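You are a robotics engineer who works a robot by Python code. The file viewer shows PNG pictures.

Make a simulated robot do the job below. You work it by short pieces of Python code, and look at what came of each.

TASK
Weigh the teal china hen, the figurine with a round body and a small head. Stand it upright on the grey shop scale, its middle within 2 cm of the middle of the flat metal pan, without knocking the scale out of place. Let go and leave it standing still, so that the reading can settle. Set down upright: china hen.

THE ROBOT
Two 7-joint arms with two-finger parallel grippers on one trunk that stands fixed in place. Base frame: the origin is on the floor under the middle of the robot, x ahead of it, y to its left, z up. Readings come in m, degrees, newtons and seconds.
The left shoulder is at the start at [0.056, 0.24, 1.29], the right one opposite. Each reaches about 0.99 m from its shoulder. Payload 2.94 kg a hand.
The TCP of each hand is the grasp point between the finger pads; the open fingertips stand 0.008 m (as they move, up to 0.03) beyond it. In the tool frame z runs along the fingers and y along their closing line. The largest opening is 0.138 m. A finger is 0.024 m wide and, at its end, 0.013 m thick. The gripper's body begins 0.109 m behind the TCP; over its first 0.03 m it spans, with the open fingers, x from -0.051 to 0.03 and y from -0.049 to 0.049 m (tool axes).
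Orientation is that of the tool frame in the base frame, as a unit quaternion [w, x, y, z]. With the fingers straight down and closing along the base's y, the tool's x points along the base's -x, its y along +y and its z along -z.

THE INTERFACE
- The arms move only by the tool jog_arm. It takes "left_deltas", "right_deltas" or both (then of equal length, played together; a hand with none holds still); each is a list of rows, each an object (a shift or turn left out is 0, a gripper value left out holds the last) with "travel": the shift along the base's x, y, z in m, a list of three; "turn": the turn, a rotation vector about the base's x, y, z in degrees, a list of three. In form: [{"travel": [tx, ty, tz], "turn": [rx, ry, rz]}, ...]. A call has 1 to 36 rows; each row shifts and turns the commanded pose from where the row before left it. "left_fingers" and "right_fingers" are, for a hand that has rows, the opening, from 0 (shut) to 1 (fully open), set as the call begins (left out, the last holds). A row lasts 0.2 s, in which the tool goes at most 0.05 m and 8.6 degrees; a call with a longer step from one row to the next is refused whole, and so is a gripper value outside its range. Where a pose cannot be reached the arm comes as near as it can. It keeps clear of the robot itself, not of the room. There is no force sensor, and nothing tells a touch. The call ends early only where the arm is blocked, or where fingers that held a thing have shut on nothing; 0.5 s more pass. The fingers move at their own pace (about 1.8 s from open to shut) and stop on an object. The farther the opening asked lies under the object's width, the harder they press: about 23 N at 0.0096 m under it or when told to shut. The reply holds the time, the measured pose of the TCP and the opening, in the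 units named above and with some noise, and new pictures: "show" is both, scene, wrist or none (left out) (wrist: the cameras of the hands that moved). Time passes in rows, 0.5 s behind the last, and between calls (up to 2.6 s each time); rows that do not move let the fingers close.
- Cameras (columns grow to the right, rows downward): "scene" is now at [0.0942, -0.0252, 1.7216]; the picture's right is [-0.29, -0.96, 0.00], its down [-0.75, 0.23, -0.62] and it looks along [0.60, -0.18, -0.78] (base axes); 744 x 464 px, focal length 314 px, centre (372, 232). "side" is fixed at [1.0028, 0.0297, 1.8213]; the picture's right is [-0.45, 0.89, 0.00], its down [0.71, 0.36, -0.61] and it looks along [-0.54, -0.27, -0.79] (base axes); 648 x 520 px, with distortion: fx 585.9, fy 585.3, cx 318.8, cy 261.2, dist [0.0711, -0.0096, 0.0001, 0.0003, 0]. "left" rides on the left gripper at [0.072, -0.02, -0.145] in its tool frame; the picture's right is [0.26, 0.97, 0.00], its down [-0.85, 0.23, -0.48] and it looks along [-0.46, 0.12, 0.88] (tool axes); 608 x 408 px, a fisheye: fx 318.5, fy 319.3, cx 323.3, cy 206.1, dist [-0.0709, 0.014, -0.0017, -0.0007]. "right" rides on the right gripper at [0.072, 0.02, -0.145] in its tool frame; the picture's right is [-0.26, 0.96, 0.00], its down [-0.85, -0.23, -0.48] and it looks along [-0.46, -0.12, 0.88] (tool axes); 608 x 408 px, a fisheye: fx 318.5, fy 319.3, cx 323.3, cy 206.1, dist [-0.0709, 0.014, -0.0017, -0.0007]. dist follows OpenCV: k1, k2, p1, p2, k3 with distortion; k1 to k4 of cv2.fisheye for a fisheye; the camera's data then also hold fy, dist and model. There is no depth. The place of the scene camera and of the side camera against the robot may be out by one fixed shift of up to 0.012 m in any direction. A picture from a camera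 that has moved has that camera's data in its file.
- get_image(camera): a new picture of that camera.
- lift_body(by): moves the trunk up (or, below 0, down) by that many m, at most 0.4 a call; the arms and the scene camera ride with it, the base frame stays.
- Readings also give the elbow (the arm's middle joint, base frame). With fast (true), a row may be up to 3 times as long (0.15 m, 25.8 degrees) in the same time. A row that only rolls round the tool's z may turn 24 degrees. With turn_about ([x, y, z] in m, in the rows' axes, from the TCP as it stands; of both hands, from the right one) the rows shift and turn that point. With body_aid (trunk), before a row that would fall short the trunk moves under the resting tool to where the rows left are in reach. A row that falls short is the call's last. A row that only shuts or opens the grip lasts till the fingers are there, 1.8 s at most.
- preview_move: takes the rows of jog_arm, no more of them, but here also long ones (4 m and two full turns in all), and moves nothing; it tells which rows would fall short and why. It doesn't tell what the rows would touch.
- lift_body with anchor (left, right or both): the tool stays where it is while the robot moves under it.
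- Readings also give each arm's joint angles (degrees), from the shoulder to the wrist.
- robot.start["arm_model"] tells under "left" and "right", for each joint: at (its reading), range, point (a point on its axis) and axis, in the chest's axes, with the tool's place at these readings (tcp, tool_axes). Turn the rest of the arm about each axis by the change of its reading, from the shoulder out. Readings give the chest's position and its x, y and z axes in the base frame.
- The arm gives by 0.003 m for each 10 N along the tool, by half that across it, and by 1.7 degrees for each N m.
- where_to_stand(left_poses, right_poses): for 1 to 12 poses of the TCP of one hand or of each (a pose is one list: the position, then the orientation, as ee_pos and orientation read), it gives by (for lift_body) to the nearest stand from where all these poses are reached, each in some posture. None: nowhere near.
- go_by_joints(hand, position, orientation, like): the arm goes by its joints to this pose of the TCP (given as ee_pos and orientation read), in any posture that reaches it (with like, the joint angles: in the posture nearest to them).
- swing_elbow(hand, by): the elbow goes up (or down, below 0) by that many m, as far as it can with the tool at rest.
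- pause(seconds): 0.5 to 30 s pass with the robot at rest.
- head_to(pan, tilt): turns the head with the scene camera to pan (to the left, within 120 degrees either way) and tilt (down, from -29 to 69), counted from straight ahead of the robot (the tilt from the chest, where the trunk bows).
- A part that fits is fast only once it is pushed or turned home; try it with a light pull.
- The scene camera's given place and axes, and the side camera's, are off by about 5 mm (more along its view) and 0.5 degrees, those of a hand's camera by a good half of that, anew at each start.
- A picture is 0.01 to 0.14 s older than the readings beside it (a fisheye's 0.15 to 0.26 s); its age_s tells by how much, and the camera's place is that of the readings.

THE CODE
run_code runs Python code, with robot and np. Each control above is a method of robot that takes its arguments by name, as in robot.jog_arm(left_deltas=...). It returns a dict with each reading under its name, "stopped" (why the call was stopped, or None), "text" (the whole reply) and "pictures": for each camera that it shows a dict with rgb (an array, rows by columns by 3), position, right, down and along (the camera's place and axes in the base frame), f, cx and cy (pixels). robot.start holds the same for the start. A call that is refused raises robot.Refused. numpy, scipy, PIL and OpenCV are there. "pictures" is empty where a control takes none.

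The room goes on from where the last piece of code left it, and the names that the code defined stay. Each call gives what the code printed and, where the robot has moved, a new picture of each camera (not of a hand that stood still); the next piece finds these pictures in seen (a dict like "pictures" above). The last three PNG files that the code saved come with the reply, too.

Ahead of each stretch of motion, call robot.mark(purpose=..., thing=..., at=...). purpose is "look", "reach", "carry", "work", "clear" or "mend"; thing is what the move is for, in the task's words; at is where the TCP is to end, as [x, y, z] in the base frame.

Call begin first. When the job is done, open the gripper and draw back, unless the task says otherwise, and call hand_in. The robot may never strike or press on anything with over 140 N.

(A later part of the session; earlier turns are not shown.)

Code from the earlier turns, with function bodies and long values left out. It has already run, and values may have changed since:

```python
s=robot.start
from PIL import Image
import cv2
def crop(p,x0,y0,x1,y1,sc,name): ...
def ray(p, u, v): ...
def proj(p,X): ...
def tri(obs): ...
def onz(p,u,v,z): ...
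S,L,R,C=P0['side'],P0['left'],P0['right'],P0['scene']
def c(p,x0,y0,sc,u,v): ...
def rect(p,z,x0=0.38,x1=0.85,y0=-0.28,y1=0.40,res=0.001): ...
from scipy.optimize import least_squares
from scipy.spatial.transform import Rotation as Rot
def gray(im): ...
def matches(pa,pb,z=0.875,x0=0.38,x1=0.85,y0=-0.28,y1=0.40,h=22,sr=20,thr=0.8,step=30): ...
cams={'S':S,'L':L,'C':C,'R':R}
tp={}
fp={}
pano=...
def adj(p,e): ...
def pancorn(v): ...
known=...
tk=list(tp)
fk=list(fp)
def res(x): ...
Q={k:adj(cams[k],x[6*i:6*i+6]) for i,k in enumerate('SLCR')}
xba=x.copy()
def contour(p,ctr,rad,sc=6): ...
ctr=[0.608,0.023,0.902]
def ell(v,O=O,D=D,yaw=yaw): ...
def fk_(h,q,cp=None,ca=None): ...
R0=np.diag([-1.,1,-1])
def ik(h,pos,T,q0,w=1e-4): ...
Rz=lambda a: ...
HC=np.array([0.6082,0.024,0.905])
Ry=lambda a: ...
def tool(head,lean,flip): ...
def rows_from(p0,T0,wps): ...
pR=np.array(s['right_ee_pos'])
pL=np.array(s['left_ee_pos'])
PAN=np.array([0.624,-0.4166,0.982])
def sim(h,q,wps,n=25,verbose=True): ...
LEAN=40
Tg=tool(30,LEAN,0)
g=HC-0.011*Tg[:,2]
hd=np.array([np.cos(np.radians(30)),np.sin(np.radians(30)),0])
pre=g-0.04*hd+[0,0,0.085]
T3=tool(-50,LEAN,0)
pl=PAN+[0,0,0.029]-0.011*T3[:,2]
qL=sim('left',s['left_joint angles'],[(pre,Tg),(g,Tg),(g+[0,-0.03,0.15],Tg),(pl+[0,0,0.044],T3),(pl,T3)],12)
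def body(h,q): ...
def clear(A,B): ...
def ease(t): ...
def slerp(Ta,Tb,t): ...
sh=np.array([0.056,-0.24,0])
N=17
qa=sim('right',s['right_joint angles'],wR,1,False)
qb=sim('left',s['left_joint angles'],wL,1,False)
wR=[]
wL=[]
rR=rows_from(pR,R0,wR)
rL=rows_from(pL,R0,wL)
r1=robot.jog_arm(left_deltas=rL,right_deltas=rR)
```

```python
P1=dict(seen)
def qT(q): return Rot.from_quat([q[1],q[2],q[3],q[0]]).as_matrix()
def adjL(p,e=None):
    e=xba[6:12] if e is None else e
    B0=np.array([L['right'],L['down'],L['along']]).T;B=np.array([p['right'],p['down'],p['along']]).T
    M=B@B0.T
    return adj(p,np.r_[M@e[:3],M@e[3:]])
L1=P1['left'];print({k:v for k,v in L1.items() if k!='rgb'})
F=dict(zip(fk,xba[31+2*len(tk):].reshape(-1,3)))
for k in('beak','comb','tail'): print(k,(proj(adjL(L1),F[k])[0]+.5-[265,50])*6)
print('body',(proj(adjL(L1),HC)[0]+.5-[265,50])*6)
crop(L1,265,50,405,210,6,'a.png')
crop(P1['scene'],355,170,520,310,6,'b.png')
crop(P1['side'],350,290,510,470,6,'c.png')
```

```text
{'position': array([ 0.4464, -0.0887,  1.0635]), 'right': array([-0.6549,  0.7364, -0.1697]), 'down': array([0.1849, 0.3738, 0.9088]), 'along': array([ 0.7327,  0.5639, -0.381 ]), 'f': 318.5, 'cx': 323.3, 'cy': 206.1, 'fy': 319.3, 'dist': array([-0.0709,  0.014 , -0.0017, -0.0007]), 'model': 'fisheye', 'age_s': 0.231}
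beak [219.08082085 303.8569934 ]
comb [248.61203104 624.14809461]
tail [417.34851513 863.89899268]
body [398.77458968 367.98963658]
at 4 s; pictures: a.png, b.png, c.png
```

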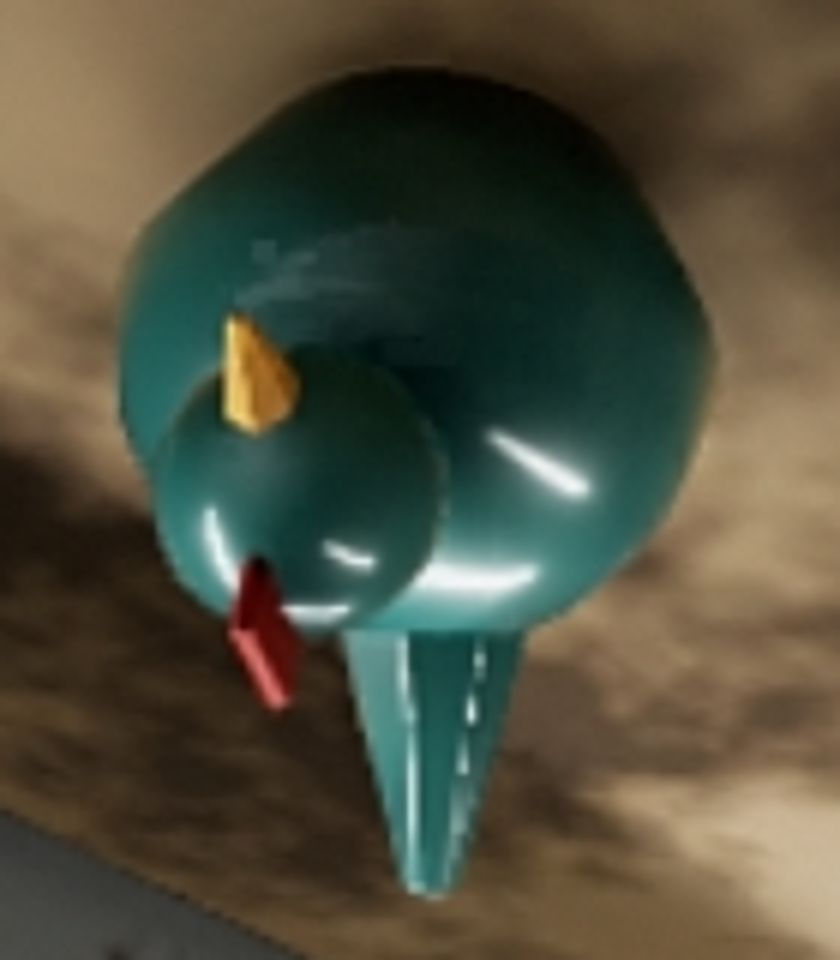

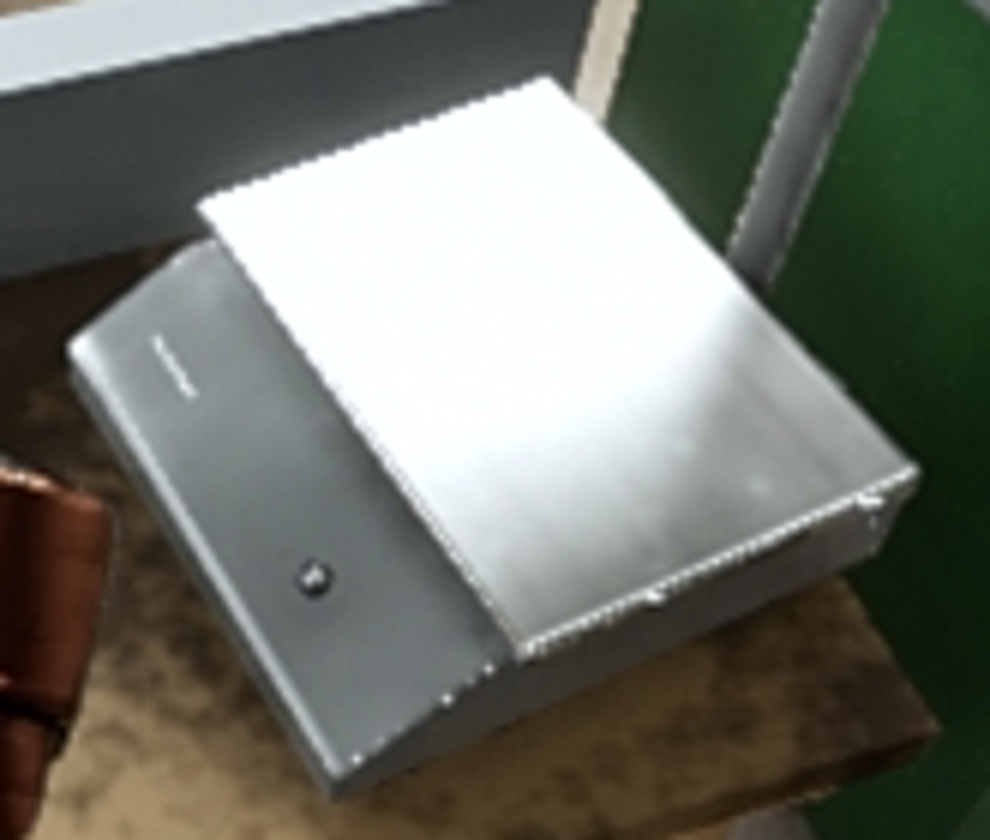

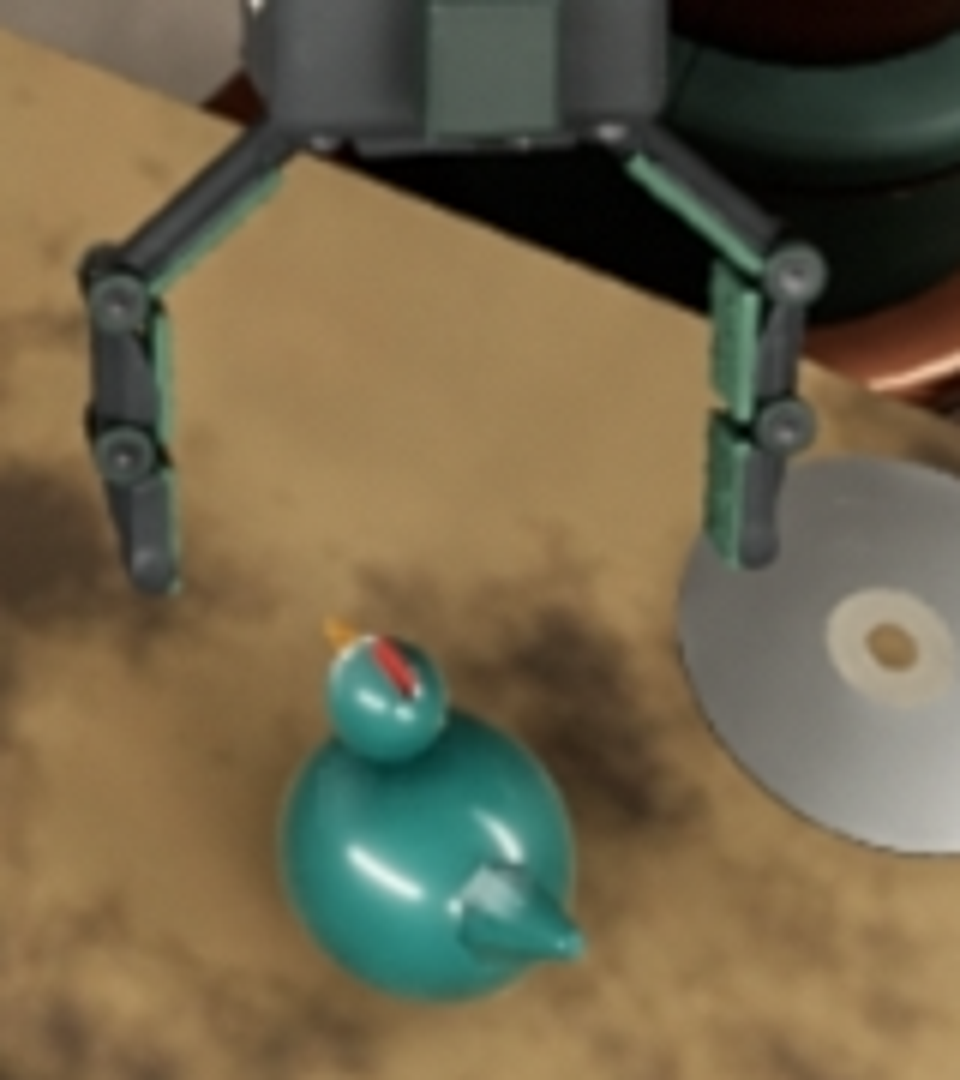

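```python
cams['L1']=L1
m=matches(L,L1,thr=0.75);print(len(m))
for key,(Xa,ua,ub,sc) in m.items():
    if Xa[1]<-0.19 or Xa[0]<0.425: continue
    tp.setdefault(key,{'X':Xa,'o':{'L':ua}})['o']['L1']=ub
for k,uv in dict(beak=(235,318),comb=(260,655),tail=(431,885)).items(): fp[k]['o']['L1']=np.array(c(L1,265,50,6,*uv)[1:])
fp['btn']['o']['C']=np.array(c(C,355,170,6,314,577)[1:])
pano['C']=[np.array(c(C,355,170,6,*a)[1:]) for a in ((918,468),(525,647),(198,205),(546,76))]
tc=np.array(r1['left_ee_pos']);T1=qT(r1['left_orientation'])
known+=[(tc+T1@[-.012,-.069,.008],c(S,350,290,6,181,592)[1:]),(tc+T1@[-.012,.069,.008],c(S,350,290,6,728,566)[1:])]
def getQ(x):
    E={k:x[6*i:6*i+6] for i,k in enumerate('SLCR')};Q={k:adj(cams[k],E[k]) for k in E}
    for k in cams:
        if len(k)>1: Q[k]=adjL(cams[k],E['L'])
    return E,Q
def runba():
    global tk,fk
    tk=list(tp);fk=list(fp)
    def res(x):
        E,Q=getQ(x)
        zb=x[24];pv=x[25:31];T=x[31:31+2*len(tk)].reshape(-1,2);F=x[31+2*len(tk):].reshape(-1,3);r=[]
        for k in Q:
            if k in E:
                sp,sa=(0.008,0.5) if k in 'SC' else (0.0025,0.28)
                r+=[E[k][:3]/sp,E[k][3:]/np.radians(sa)]
            w=2.0 if len(k)>1 else 1
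            idx=[i for i,t in enumerate(tk) if k in tp[t]['o']]
            if idx: r.append((proj(Q[k],np.c_[T[idx],np.full(len(idx),zb)])-np.array([tp[tk[i]]['o'][k] for i in idx])).ravel()/0.5/w)
            idx=[i for i,t in enumerate(fk) if k in fp[t]['o']]
            if idx: r.append((proj(Q[k],F[idx])-np.array([fp[fk[i]]['o'][k] for i in idx])).ravel()/0.7/w)
            if k in pano:
                for a,b in zip(proj(Q[k],pancorn(pv)),pano[k]):
                    if b is not None: r.append((a-b)/0.8/w)
        for X,u in known: r.append((proj(Q['S'],X)[0]-u)/1.2)
        return np.concatenate(r)
    x0=np.r_[xba[:31],np.array([tp[t]['X'][:2] for t in tk]).ravel(),np.array([fp[t]['X'] for t in fk]).ravel()]
    sol=least_squares(res,x0,loss='soft_l1',x_scale=0.01);x=sol.x;print(np.sqrt(np.mean(sol.fun**2)))
    cov=np.linalg.inv(sol.jac.T@sol.jac);sd=np.sqrt(np.diag(cov))
    for i,k in enumerate('SLCR'): print(k,x[6*i:6*i+3].round(4),np.degrees(x[6*i+3:6*i+6]).round(2))
    print('bench',x[24],sd[24],'pan',x[25:31].round(4),sd[25:31].round(4),'diff',x[27]-x[24],np.sqrt(cov[24,24]+cov[27,27]-2*cov[24,27]))
    print(dict(zip(fk,x[31+2*len(tk):].reshape(-1,3).round(4))))
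    return x
xba=runba();E,Q=getQ(xba);zb=xba[24]
F=dict(zip(fk,xba[31+2*len(tk):].reshape(-1,3)))
rays=[]
for k in 'SLCR':
    for u,v in contour(Q[k],ctr,45)[::2]: rays.append(ray(Q[k],u,v))
sil=[(420,66),(350,72),(300,98),(250,140),(200,182),(150,226),(124,280),(118,350),(120,410),(142,462),(490,74),(550,100),(600,142),(640,200),(680,268),(708,325),(718,370),(708,430),(690,485),(660,530),(610,576),(565,614),(520,630),(450,633)]
for uv in sil*4: rays.append(ray(*c(Q['L1'],265,50,6,*uv)))
O=np.array([r[0] for r in rays]);D=np.array([r[1] for r in rays])
def lathe(v,O=O,D=D):
    cx,cy,r0,z1,r1_,z2,r2,z3,r3=v
    zs=np.r_[np.linspace(0,z1,15),np.linspace(z1,z2,15),np.linspace(z2,z3,15)];rs=np.r_[np.linspace(r0,r1_,15),np.linspace(r1_,r2,15),np.linspace(r2,r3,15)]
    t=(zb+zs[None]-O[:,2:3])/D[:,2:3]
    d=np.hypot(O[:,0:1]+t*D[:,0:1]-cx,O[:,1:2]+t*D[:,1:2]-cy)-rs
    return d.min(1)
so=least_squares(lathe,[.608,.025,.025,.025,.04,.05,.032,.062,.015],loss='cauchy',f_scale=0.0007);print(so.x.round(4),np.median(abs(so.fun)),so.fun[-len(sil):].round(4))
LP=so.x.copy()
```

```text
86
0.41539999192729915
S [-0.0018  0.0025 -0.0016] [ 0.35  0.13 -0.01]
L [ 0.0012 -0.0035 -0.0018] [ 0.3  -0.47  0.12]
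C [-0.0051  0.0044  0.0004] [ 0.16 -0.43 -0.14]
R [ 0.0019  0.0022 -0.004 ] [-0.29  0.04  0.12]
bench 0.8786580307727614 0.0013885713786140333 pan [ 0.6234 -0.4144  0.9836  0.149   0.1557  0.1129] [0.0012 0.0012 0.0017 0.0029 0.0007 0.0006] diff 0.10494183475343755 0.0011676806023275589
{'beak': array([ 0.5762, -0.0208,  0.9447]), 'comb': array([5.908e-01, 3.000e-04, 9.669e-01]), 'tail': array([0.6348, 0.0638, 0.9558]), 'btn': array([ 0.5387, -0.2636,  0.9428])}
[ 0.6071  0.024   0.0297  0.0229  0.0389  0.0361  0.0377  0.1058 -0.006 ] 0.0006532739899132792 [ 0.0016  0.0015  0.0001 -0.0006 -0.0004  0.0001  0.0003 -0.0007 -0.0006
 -0.0005  0.002   0.0013  0.0001 -0.0005  0.0003  0.0005  0.0009  0.0009
  0.0002  0.0002  0.0002 -0.0001 -0.0027 -0.0092]
at 4 s; pictures: none, as the robot has not moved
```

```python
HC=np.array([0.6071,0.024,0.9075]);g=HC-0.011*Tg[:,2]
cur=(pre.copy(),Tg.copy())
def go(wps,**kw):
    global cur
    r=robot.jog_arm(left_deltas=rows_from(cur[0],cur[1],wps),**kw);cur=(np.array(wps[-1][0]),wps[-1][1])
    print(r['stopped'],r['time_s'],r['left_ee_pos'],r['left_orientation'],r['left_width'],r['left_joint angles'],'cmd',cur[0].round(4));return r
robot.mark(purpose='reach',thing='teal china hen',at=g.round(4).tolist())
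r2=go([(pre+(g-pre)*ease(i/7),Tg) for i in range(1,8)],left_fingers=0.78,show='wrist')
if r2['stopped'] is None and np.linalg.norm(np.array(r2['left_ee_pos'])-g)<0.003:
    r3=go([cur],left_fingers=0.47)
Image.fromarray(r2['pictures']['left']['rgb']).save('a.png')
```

```text
None 5.8 [0.6015, 0.0199, 0.9164] [0.329, -0.242, 0.908, 0.088] 0.108 [92.5, 24.2, -106.9, 106.1, 53.1, -86.5, 141.3] cmd [0.601  0.0205 0.9159]
None 7.6 [0.6015, 0.0202, 0.9161] [0.329, -0.243, 0.908, 0.089] 0.0783 [92.4, 24.2, -106.9, 106.1, 53.1, -86.5, 141.3] cmd [0.601  0.0205 0.9159]
at 8 s; pictures: scene, left, side, a.png
```

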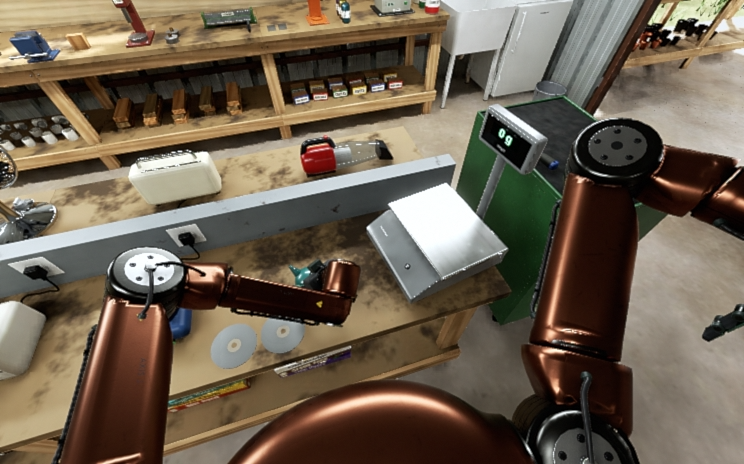

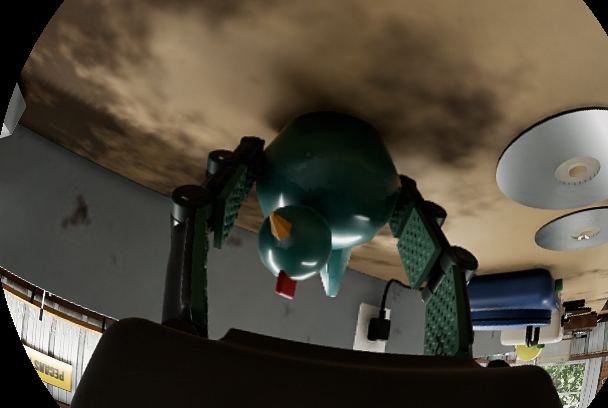

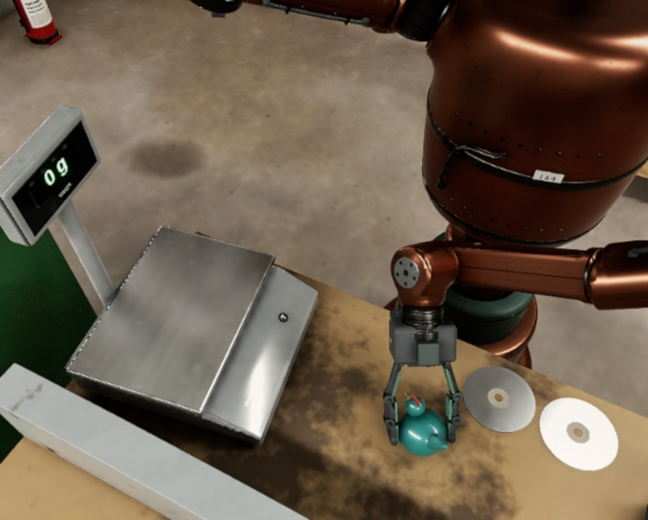

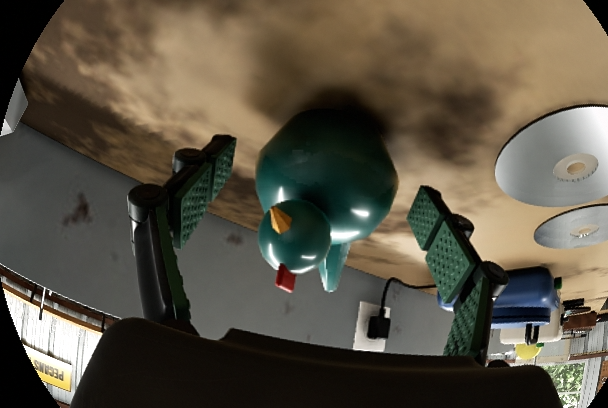

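```python
P2=dict(seen)
crop(P2['side'],370,360,480,470,8,'a.png')
im=(255*(np.asarray(P2['left']['rgb'])/255.)**0.6).astype(np.uint8)
crop({'rgb':im},205,95,455,315,4,'b.png')
PAN=xba[25:28].copy();dz=PAN[2]-zb
T3=tool(-50,LEAN,0);pl=np.r_[PAN[:2],HC[2]+dz]-0.011*T3[:,2]
hov=pl+[0,0,0.018]
M=26;wC=[]
for i in range(1,M+1):
    h=ease((i-3)/(M-4))
    z=g[2]+(dz+0.055)*ease(i/12)-(0.055-0.018)*ease((i-17)/(M-17))
    wC.append((np.r_[(g+(pl-g)*h)[:2],z],tool(30-80*h,LEAN,0)))
rC=rows_from(g,Tg,wC)
for p,T in wC: print(p.round(3),'base over pan %.3f'%(p[2]-g[2]-dz))
print(max(np.linalg.norm(r['travel']) for r in rC),max(np.linalg.norm(r['turn']) for r in rC))
qb=sim('left',r3['left_joint angles'],wC,1,False)
print([round(float(clear(body('left',b),body('right',r3['right_joint angles']))),3) for b in qb])
print(robot.preview_move(left_deltas=rC+[{'travel':[0,0,-0.022]}])['text'])
```

```text
[0.601 0.02  0.919] base over pan -0.102
[0.601 0.02  0.927] base over pan -0.094
[0.601 0.02  0.939] base over pan -0.082
[0.601 0.018 0.956] base over pan -0.065
[0.601 0.012 0.975] base over pan -0.046
[0.602 0.001 0.996] base over pan -0.025
[ 0.602 -0.014  1.017] base over pan -0.004
[ 0.603 -0.032  1.036] base over pan 0.015
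[ 0.604 -0.054  1.052] base over pan 0.032
[ 0.605 -0.078  1.065] base over pan 0.044
[ 0.606 -0.105  1.073] base over pan 0.052
[ 0.607 -0.134  1.076] base over pan 0.055
[ 0.609 -0.164  1.076] base over pan 0.055
[ 0.61  -0.194  1.076] base over pan 0.055
[ 0.611 -0.225  1.076] base over pan 0.055
[ 0.612 -0.255  1.076] base over pan 0.055
[ 0.614 -0.283  1.076] base over pan 0.055
[ 0.615 -0.31   1.075] base over pan 0.054
[ 0.616 -0.335  1.072] base over pan 0.051
[ 0.617 -0.356  1.067] base over pan 0.046
[ 0.617 -0.375  1.061] base over pan 0.040
[ 0.618 -0.39   1.054] base over pan 0.033
[ 0.618 -0.4    1.048] base over pan 0.027
[ 0.619 -0.407  1.043] base over pan 0.022
[ 0.619 -0.409  1.04 ] base over pan 0.019
[ 0.619 -0.409  1.039] base over pan 0.018
0.030581780359891612 5.692593530931413
[0.332, 0.328, 0.321, 0.312, 0.3, 0.286, 0.272, 0.257, 0.243, 0.23, 0.218, 0.209, 0.201, 0.195, 0.187, 0.18, 0.174, 0.17, 0.165, 0.162, 0.161, 0.158, 0.157, 0.157, 0.158, 0.159]
every row is in reach
at 8 s; pictures: scene, side, a.png, b.png
```

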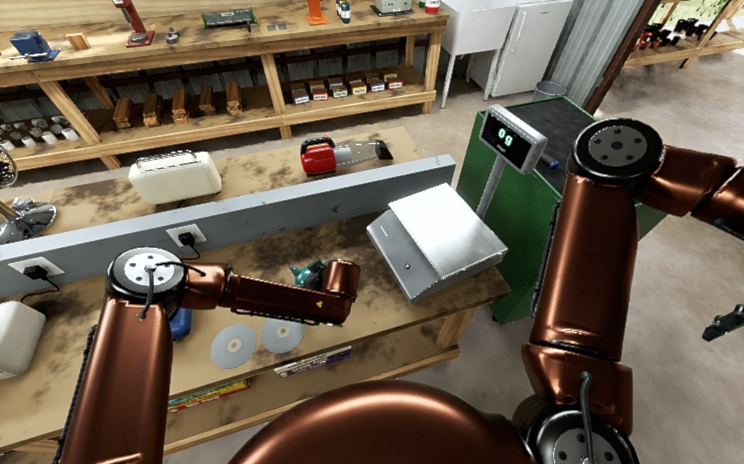

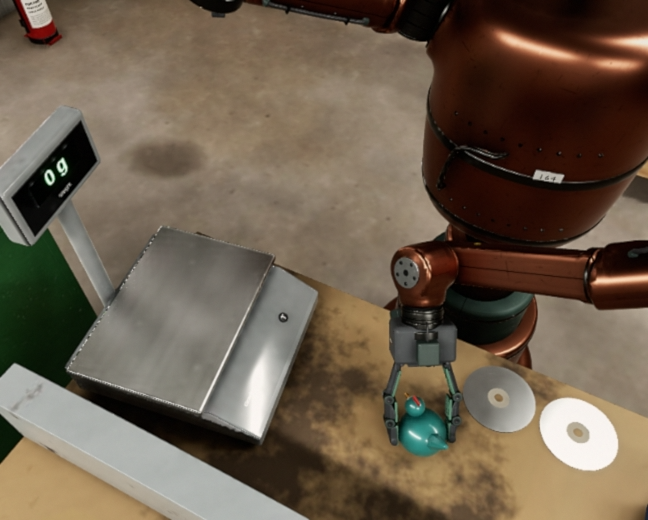

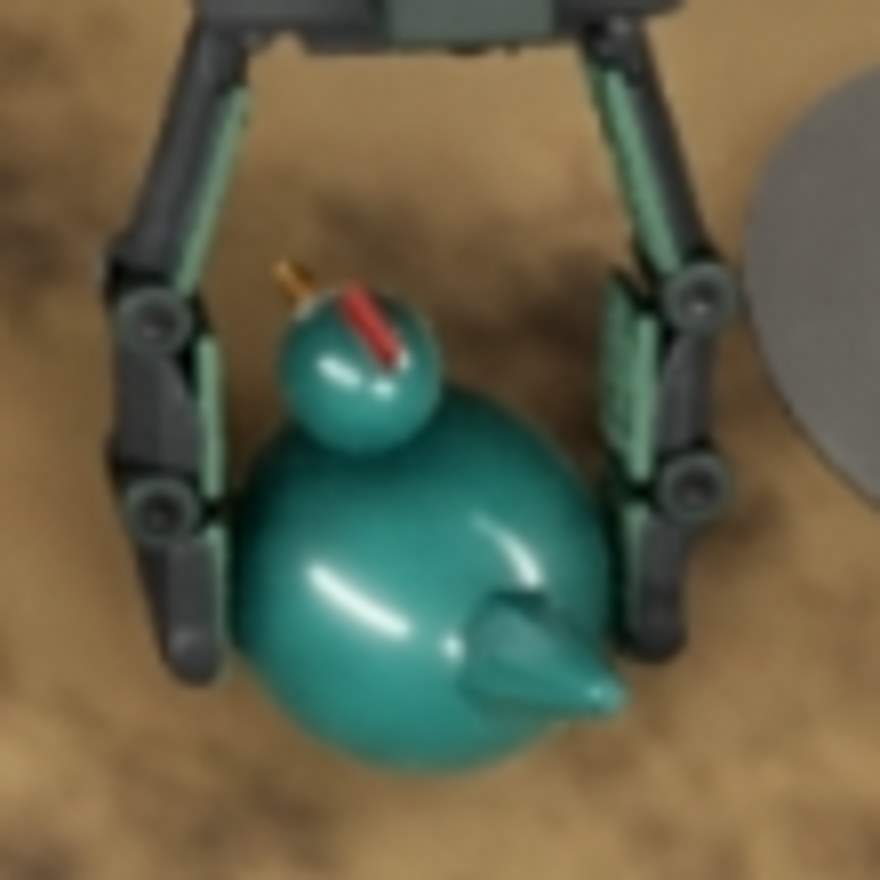

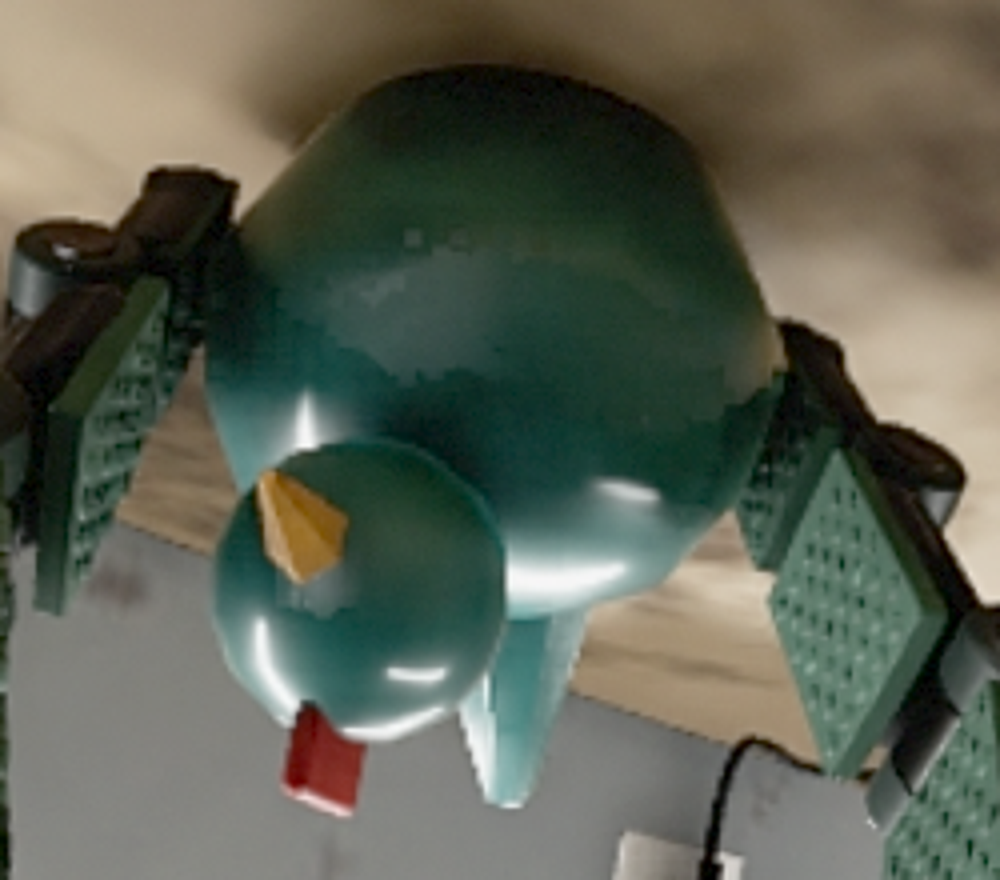

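```python
robot.mark(purpose='carry',thing='teal china hen',at=pl.round(4).tolist())
r4=go(wC)
```

```text
None 13.1 [0.6179, -0.4102, 1.04] [0.311, 0.396, 0.852, -0.143] 0.0783 [103.9, -6.7, -91.1, 58.1, 73.5, -42.7, 49.5] cmd [ 0.6188 -0.4089  1.0389]
at 13 s; pictures: scene, left, side
```

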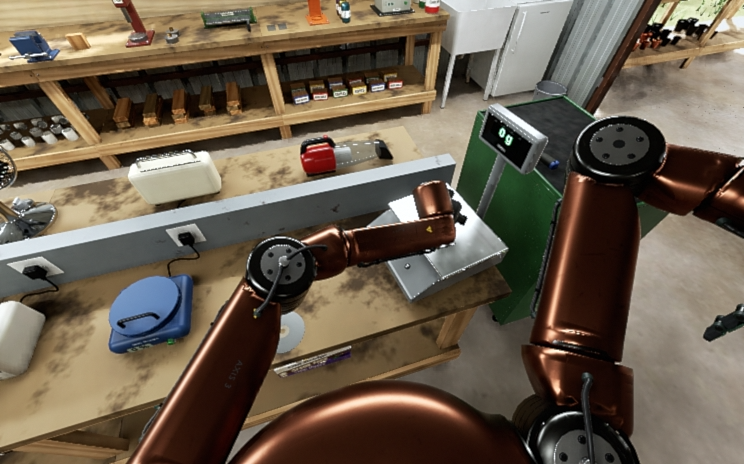

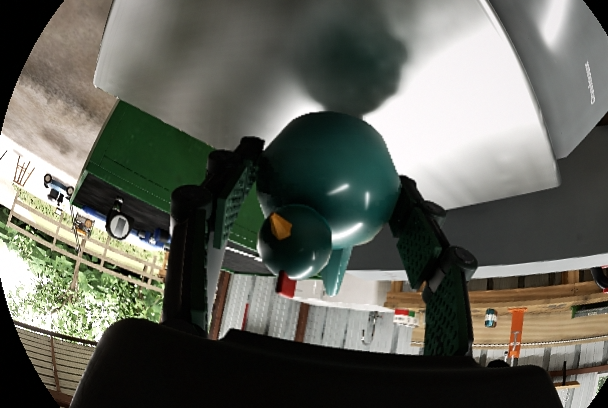

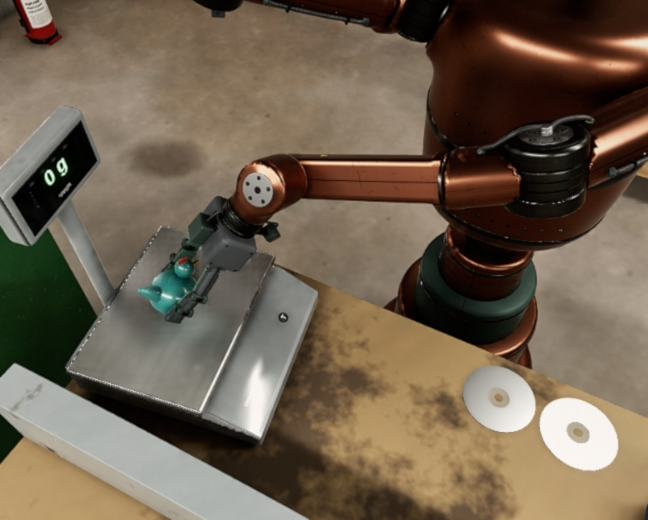

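```python
P3=dict(seen);L3=P3['left'];q3=adjL(L3)
pc=pancorn(xba[25:31]);print(proj(q3,pc).round(1))
def overlay(p,q,x0,y0,x1,y1,sc,name,pts):
    im=np.array(Image.fromarray(np.asarray(p['rgb']).astype(np.uint8)).crop((x0,y0,x1,y1)).resize(((x1-x0)*sc,(y1-y0)*sc),Image.BICUBIC))
    for u in (proj(q,pts)+.5-[x0,y0])*sc: cv2.circle(im,(int(u[0]),int(u[1])),2,(255,0,0),-1)
    Image.fromarray(im).save(name)
edge=np.vstack([np.linspace(pc[i],pc[(i+1)%4],20) for i in range(4)])
overlay(L3,q3,70,0,608,260,3,'a.png',np.vstack([edge,PAN]))
Ta=qT(r3['left_orientation']);Tb=qT(r4['left_orientation'])
mv=lambda X:np.array(r4['left_ee_pos'])+Tb@Ta.T@(np.array(X)-r3['left_ee_pos'])
print('base',mv([HC[0],HC[1],zb]),'pan',PAN,'up',Tb@Ta.T@[0,0,1])
overlay(P3['side'],Q['S'],55,215,285,425,5,'b.png',np.vstack([pc,PAN,mv(F['beak']),mv(F['comb']),mv(F['tail'])]))
```

```text
[[  95.4   88.3]
 [ 252.9 -196.5]
 [ 562.3  190.3]
 [ 363.4  227.2]]
base [ 0.62273129 -0.41510433  1.00257932] pan [ 0.62338884 -0.41435663  0.98359987] up [-0.00266978  0.00174999  0.9999949 ]
at 13 s; pictures: a.png, b.png
```

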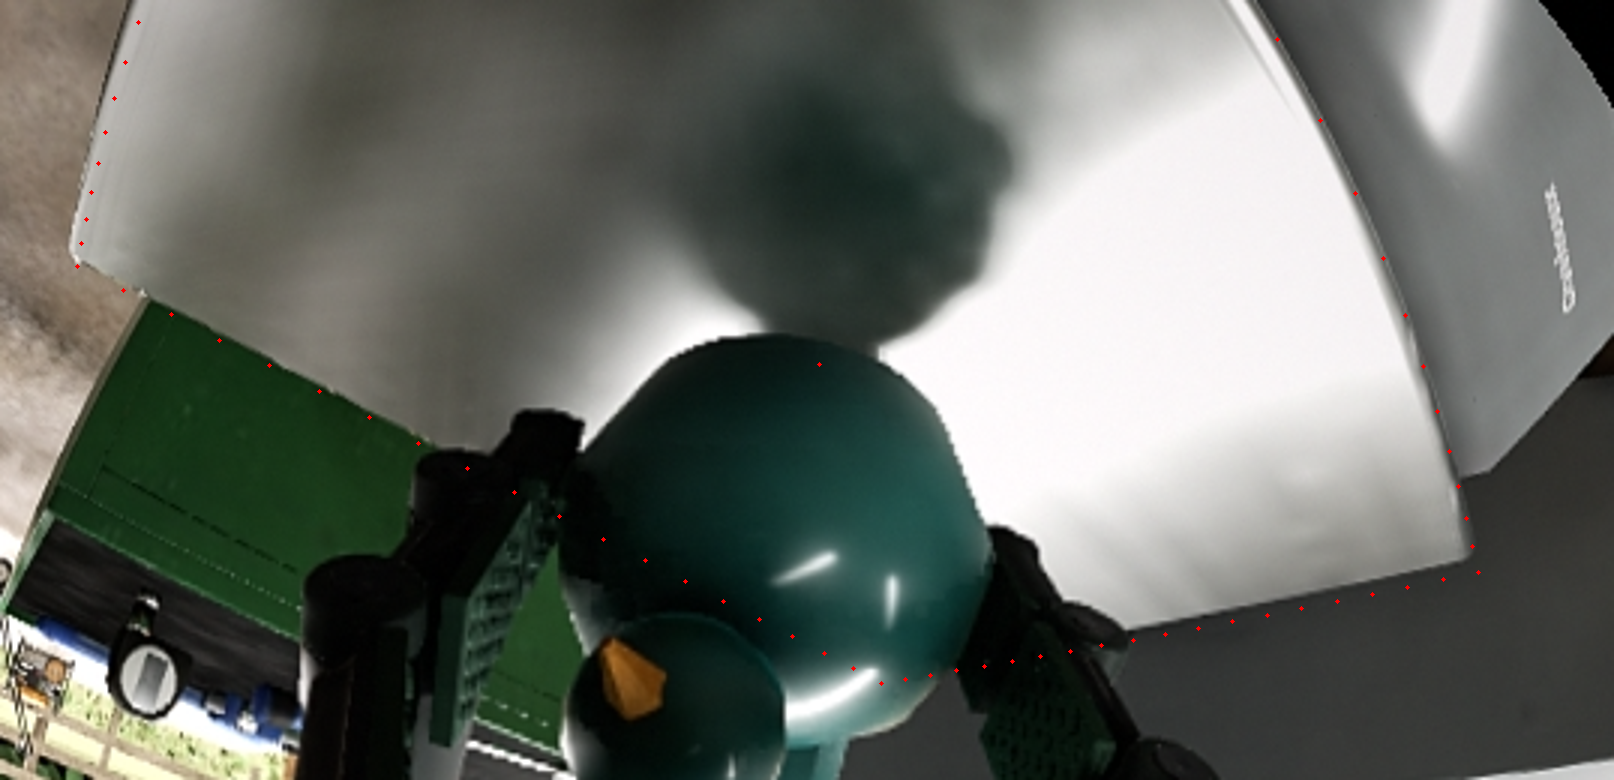

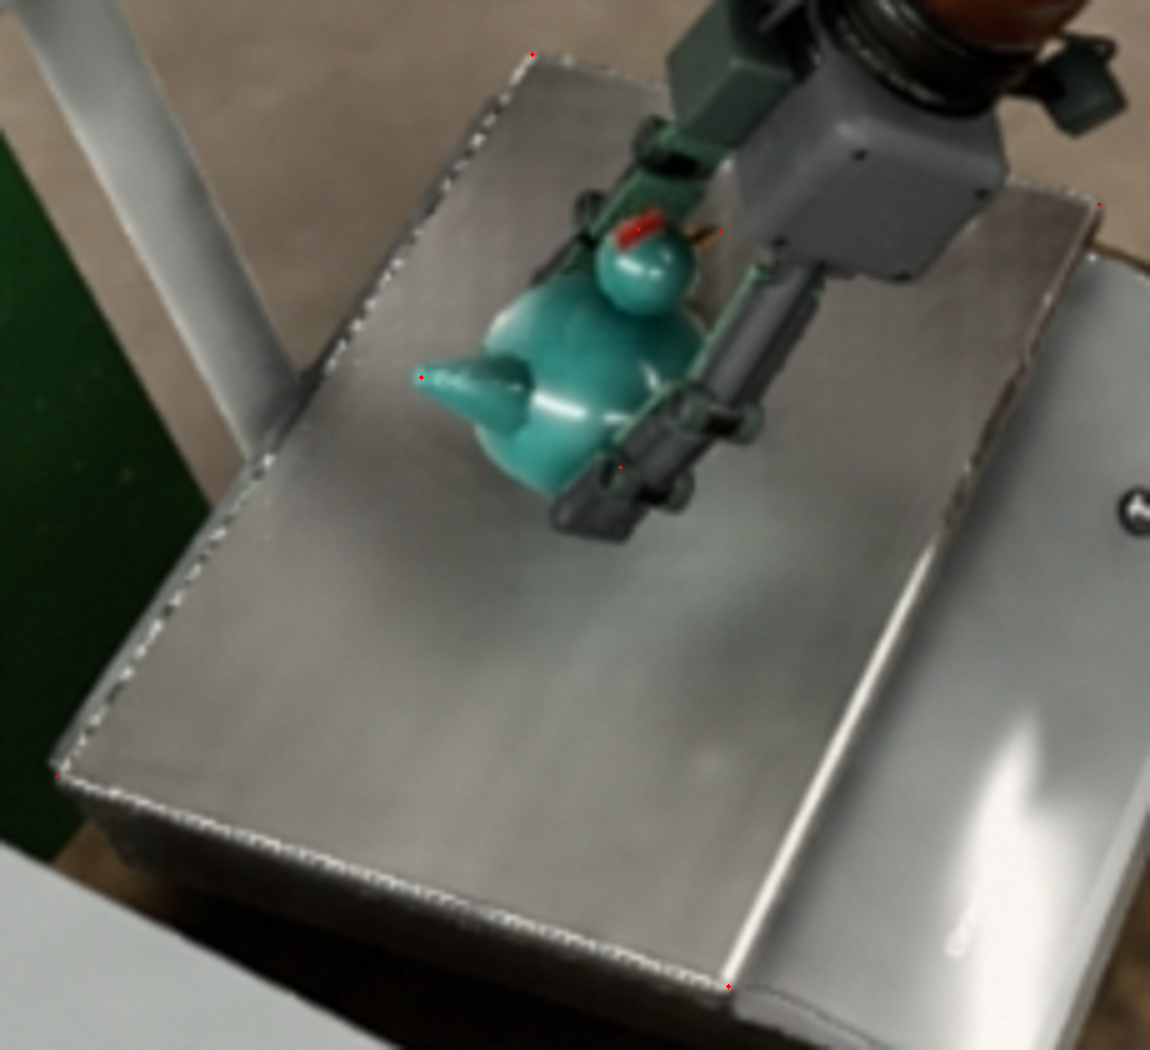

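```python
p0=cur[0].copy();pl2=p0+[0,0,-0.021]
robot.mark(purpose='carry',thing='teal china hen',at=pl2.round(4).tolist())
r5=go([(p0+(pl2-p0)*t,T3) for t in (0.15,0.42,0.68,0.85,0.95,1)])
```

```text
None 14.5 [0.6174, -0.4092, 1.0204] [0.31, 0.396, 0.852, -0.144] 0.0783 [102.4, -7.7, -93.1, 56.9, 72.8, -40.8, 50.2] cmd [ 0.6188 -0.4089  1.0179]
at 15 s; pictures: scene, left, side
```

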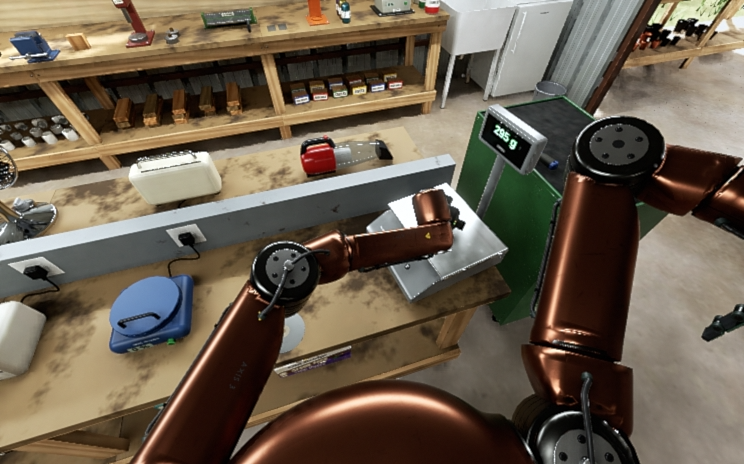

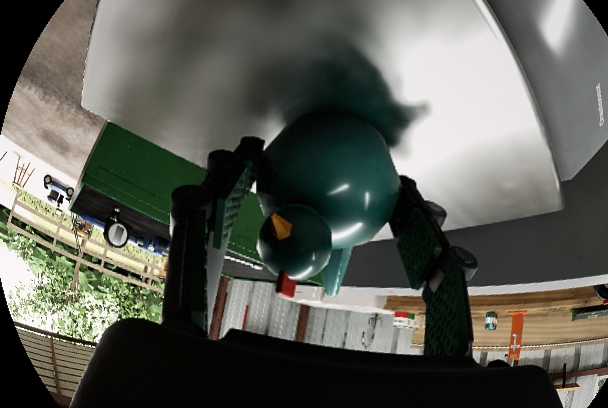

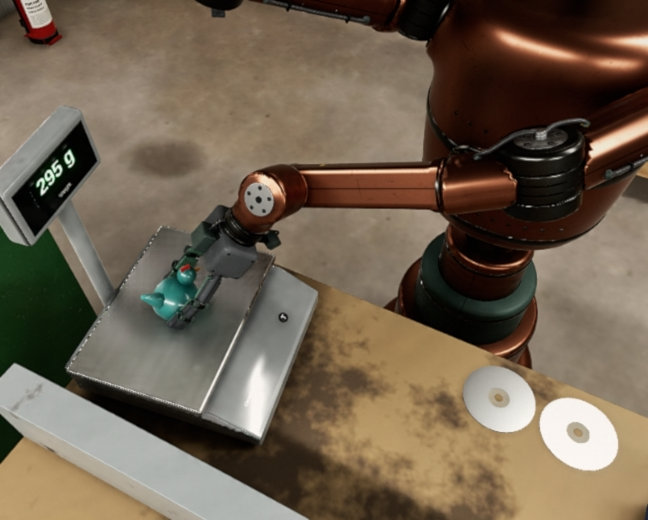

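```python
p0=cur[0].copy();back=p0-0.19*T3[:,2]
robot.mark(purpose='clear',thing='teal china hen',at=back.round(4).tolist())
r6=go([cur],left_fingers=0.85)
if r6['left_width']>0.105:
    r7=go([(p0+(back-p0)*ease(i/10),T3) for i in range(1,11)])
```

```text
None 15.5 [0.6186, -0.4094, 1.0186] [0.311, 0.396, 0.852, -0.144] 0.1176 [102.2, -7.7, -93.1, 56.9, 72.7, -40.8, 50.2] cmd [ 0.6188 -0.4089  1.0179]
None 18.1 [0.5383, -0.317, 1.1624] [0.311, 0.396, 0.852, -0.144] 0.1176 [112.9, 17.1, -86.2, 97.0, 70.1, -52.1, 67.3] cmd [ 0.5403 -0.3154  1.1634]
at 18 s; pictures: scene, left, side
```

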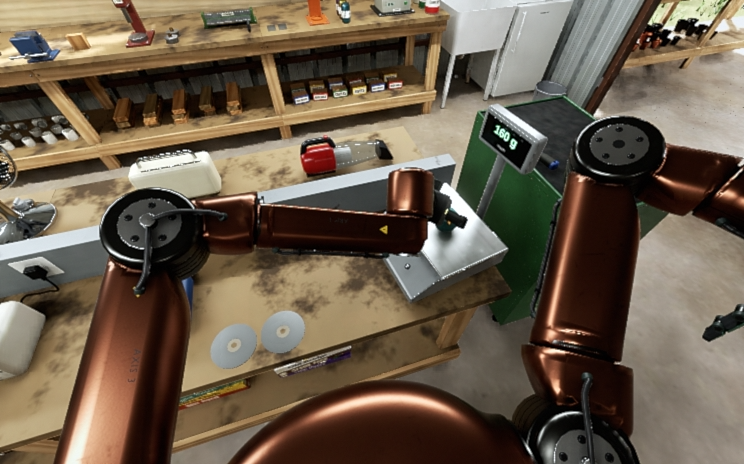

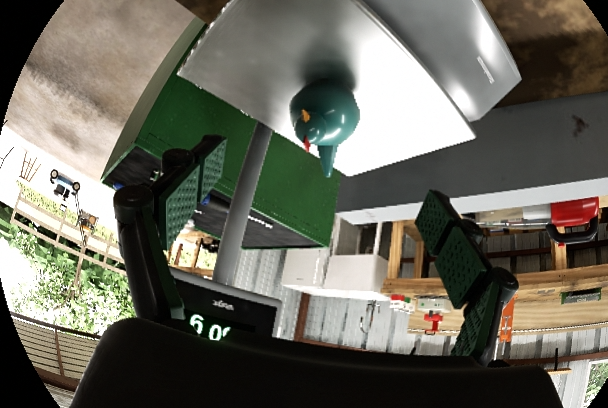

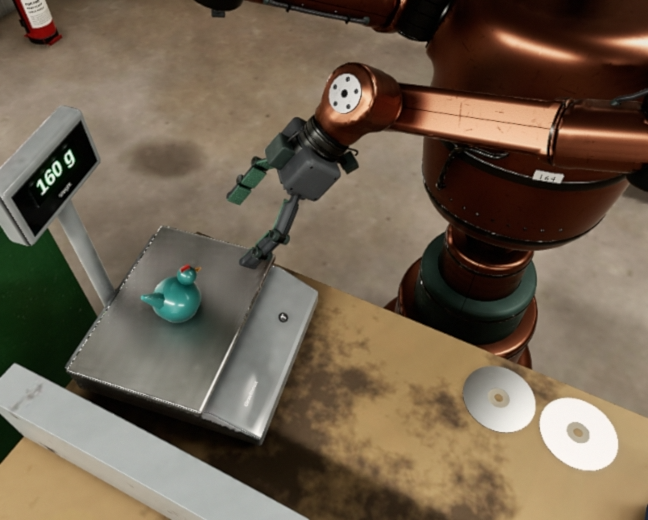

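```python
robot.pause(seconds=1.5)
S4=robot.get_image(camera='side')['pictures']['side'];L4=robot.get_image(camera='left')['pictures']['left']
qS=dict(Q['S']);qS['rgb']=S4['rgb'];qL4=adjL(L4)
rays=[ray(q,u,v) for q in (qS,qL4) for u,v in contour(q,PAN+[0,0,0.03],70)]
O4=np.array([r[0] for r in rays]);D4=np.array([r[1] for r in rays])
so=least_squares(lambda v:lathe(np.r_[v,LP[2:]],O4-[0,0,dz-0.001],D4),PAN[:2],loss='cauchy',f_scale=0.001)
print('hen',so.x.round(4),'offset',(so.x-PAN[:2]).round(4))
Tb=qT(r5['left_orientation']);mv=lambda X:np.array(r5['left_ee_pos'])+Tb@Ta.T@(np.array(X)-r3['left_ee_pos'])
overlay(S4,qS,0,100,330,450,3,'a.png',np.vstack([pc,PAN+[0,0,.028],F['btn'],mv(F['beak']),mv(F['comb']),mv(F['tail'])]))
```

```text
hen [ 0.6192 -0.4138] offset [-0.0041  0.0006]
at 20 s; pictures: scene, side, a.png
```

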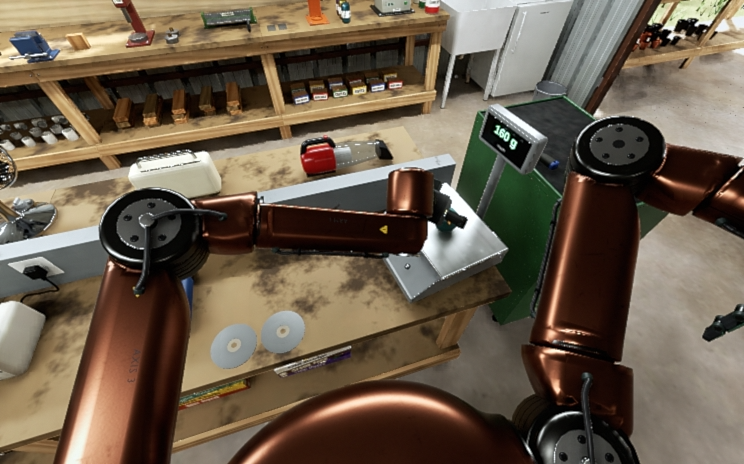

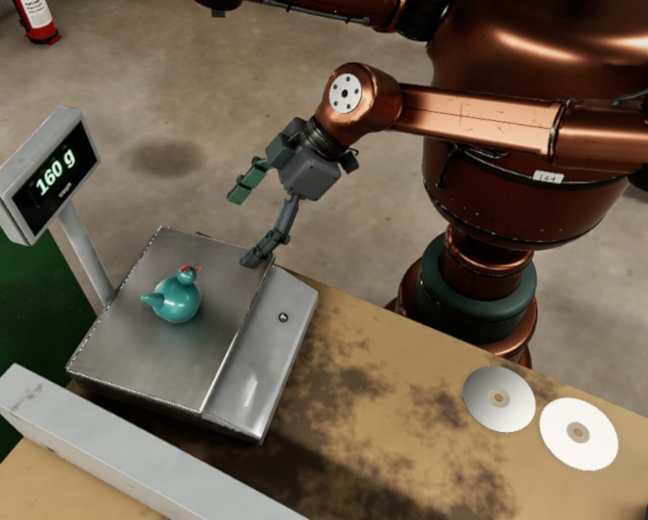

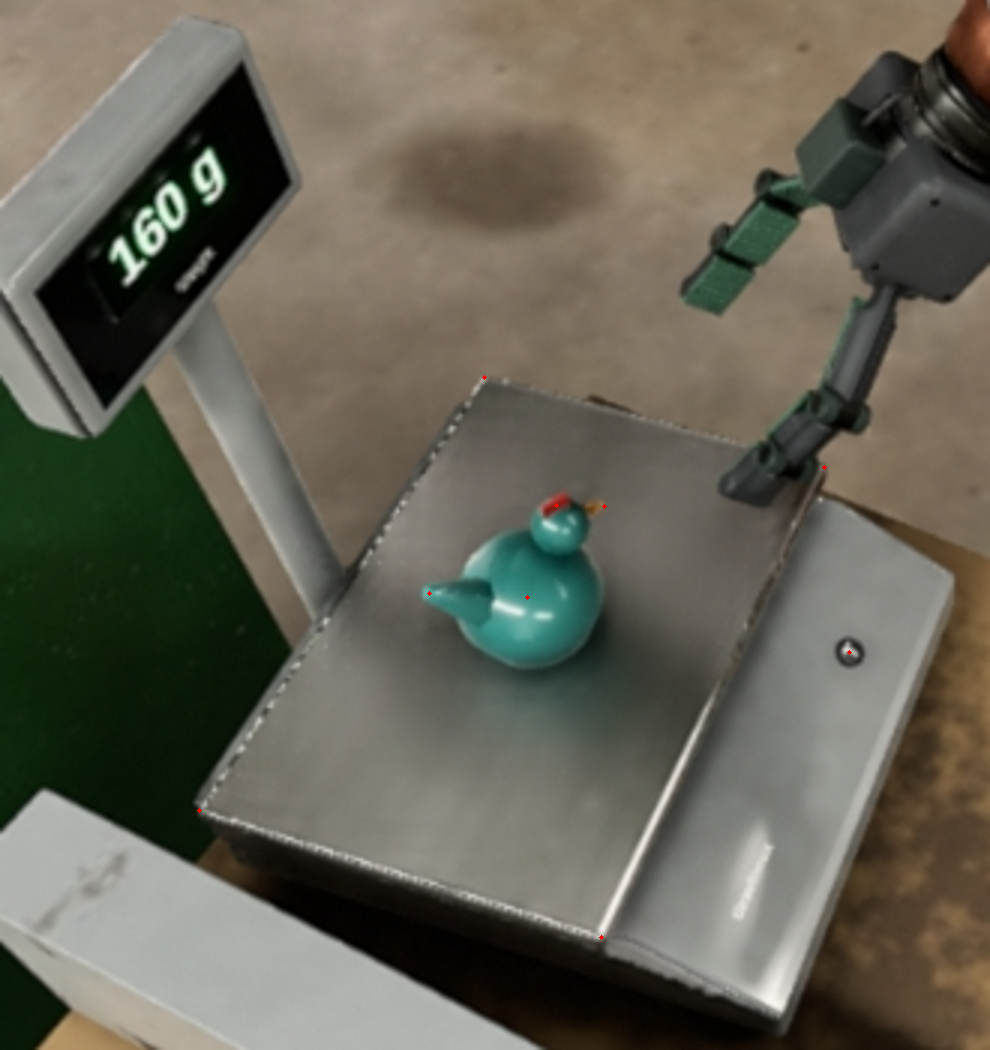

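Request:
hand_in()

```text
Handed in.
```

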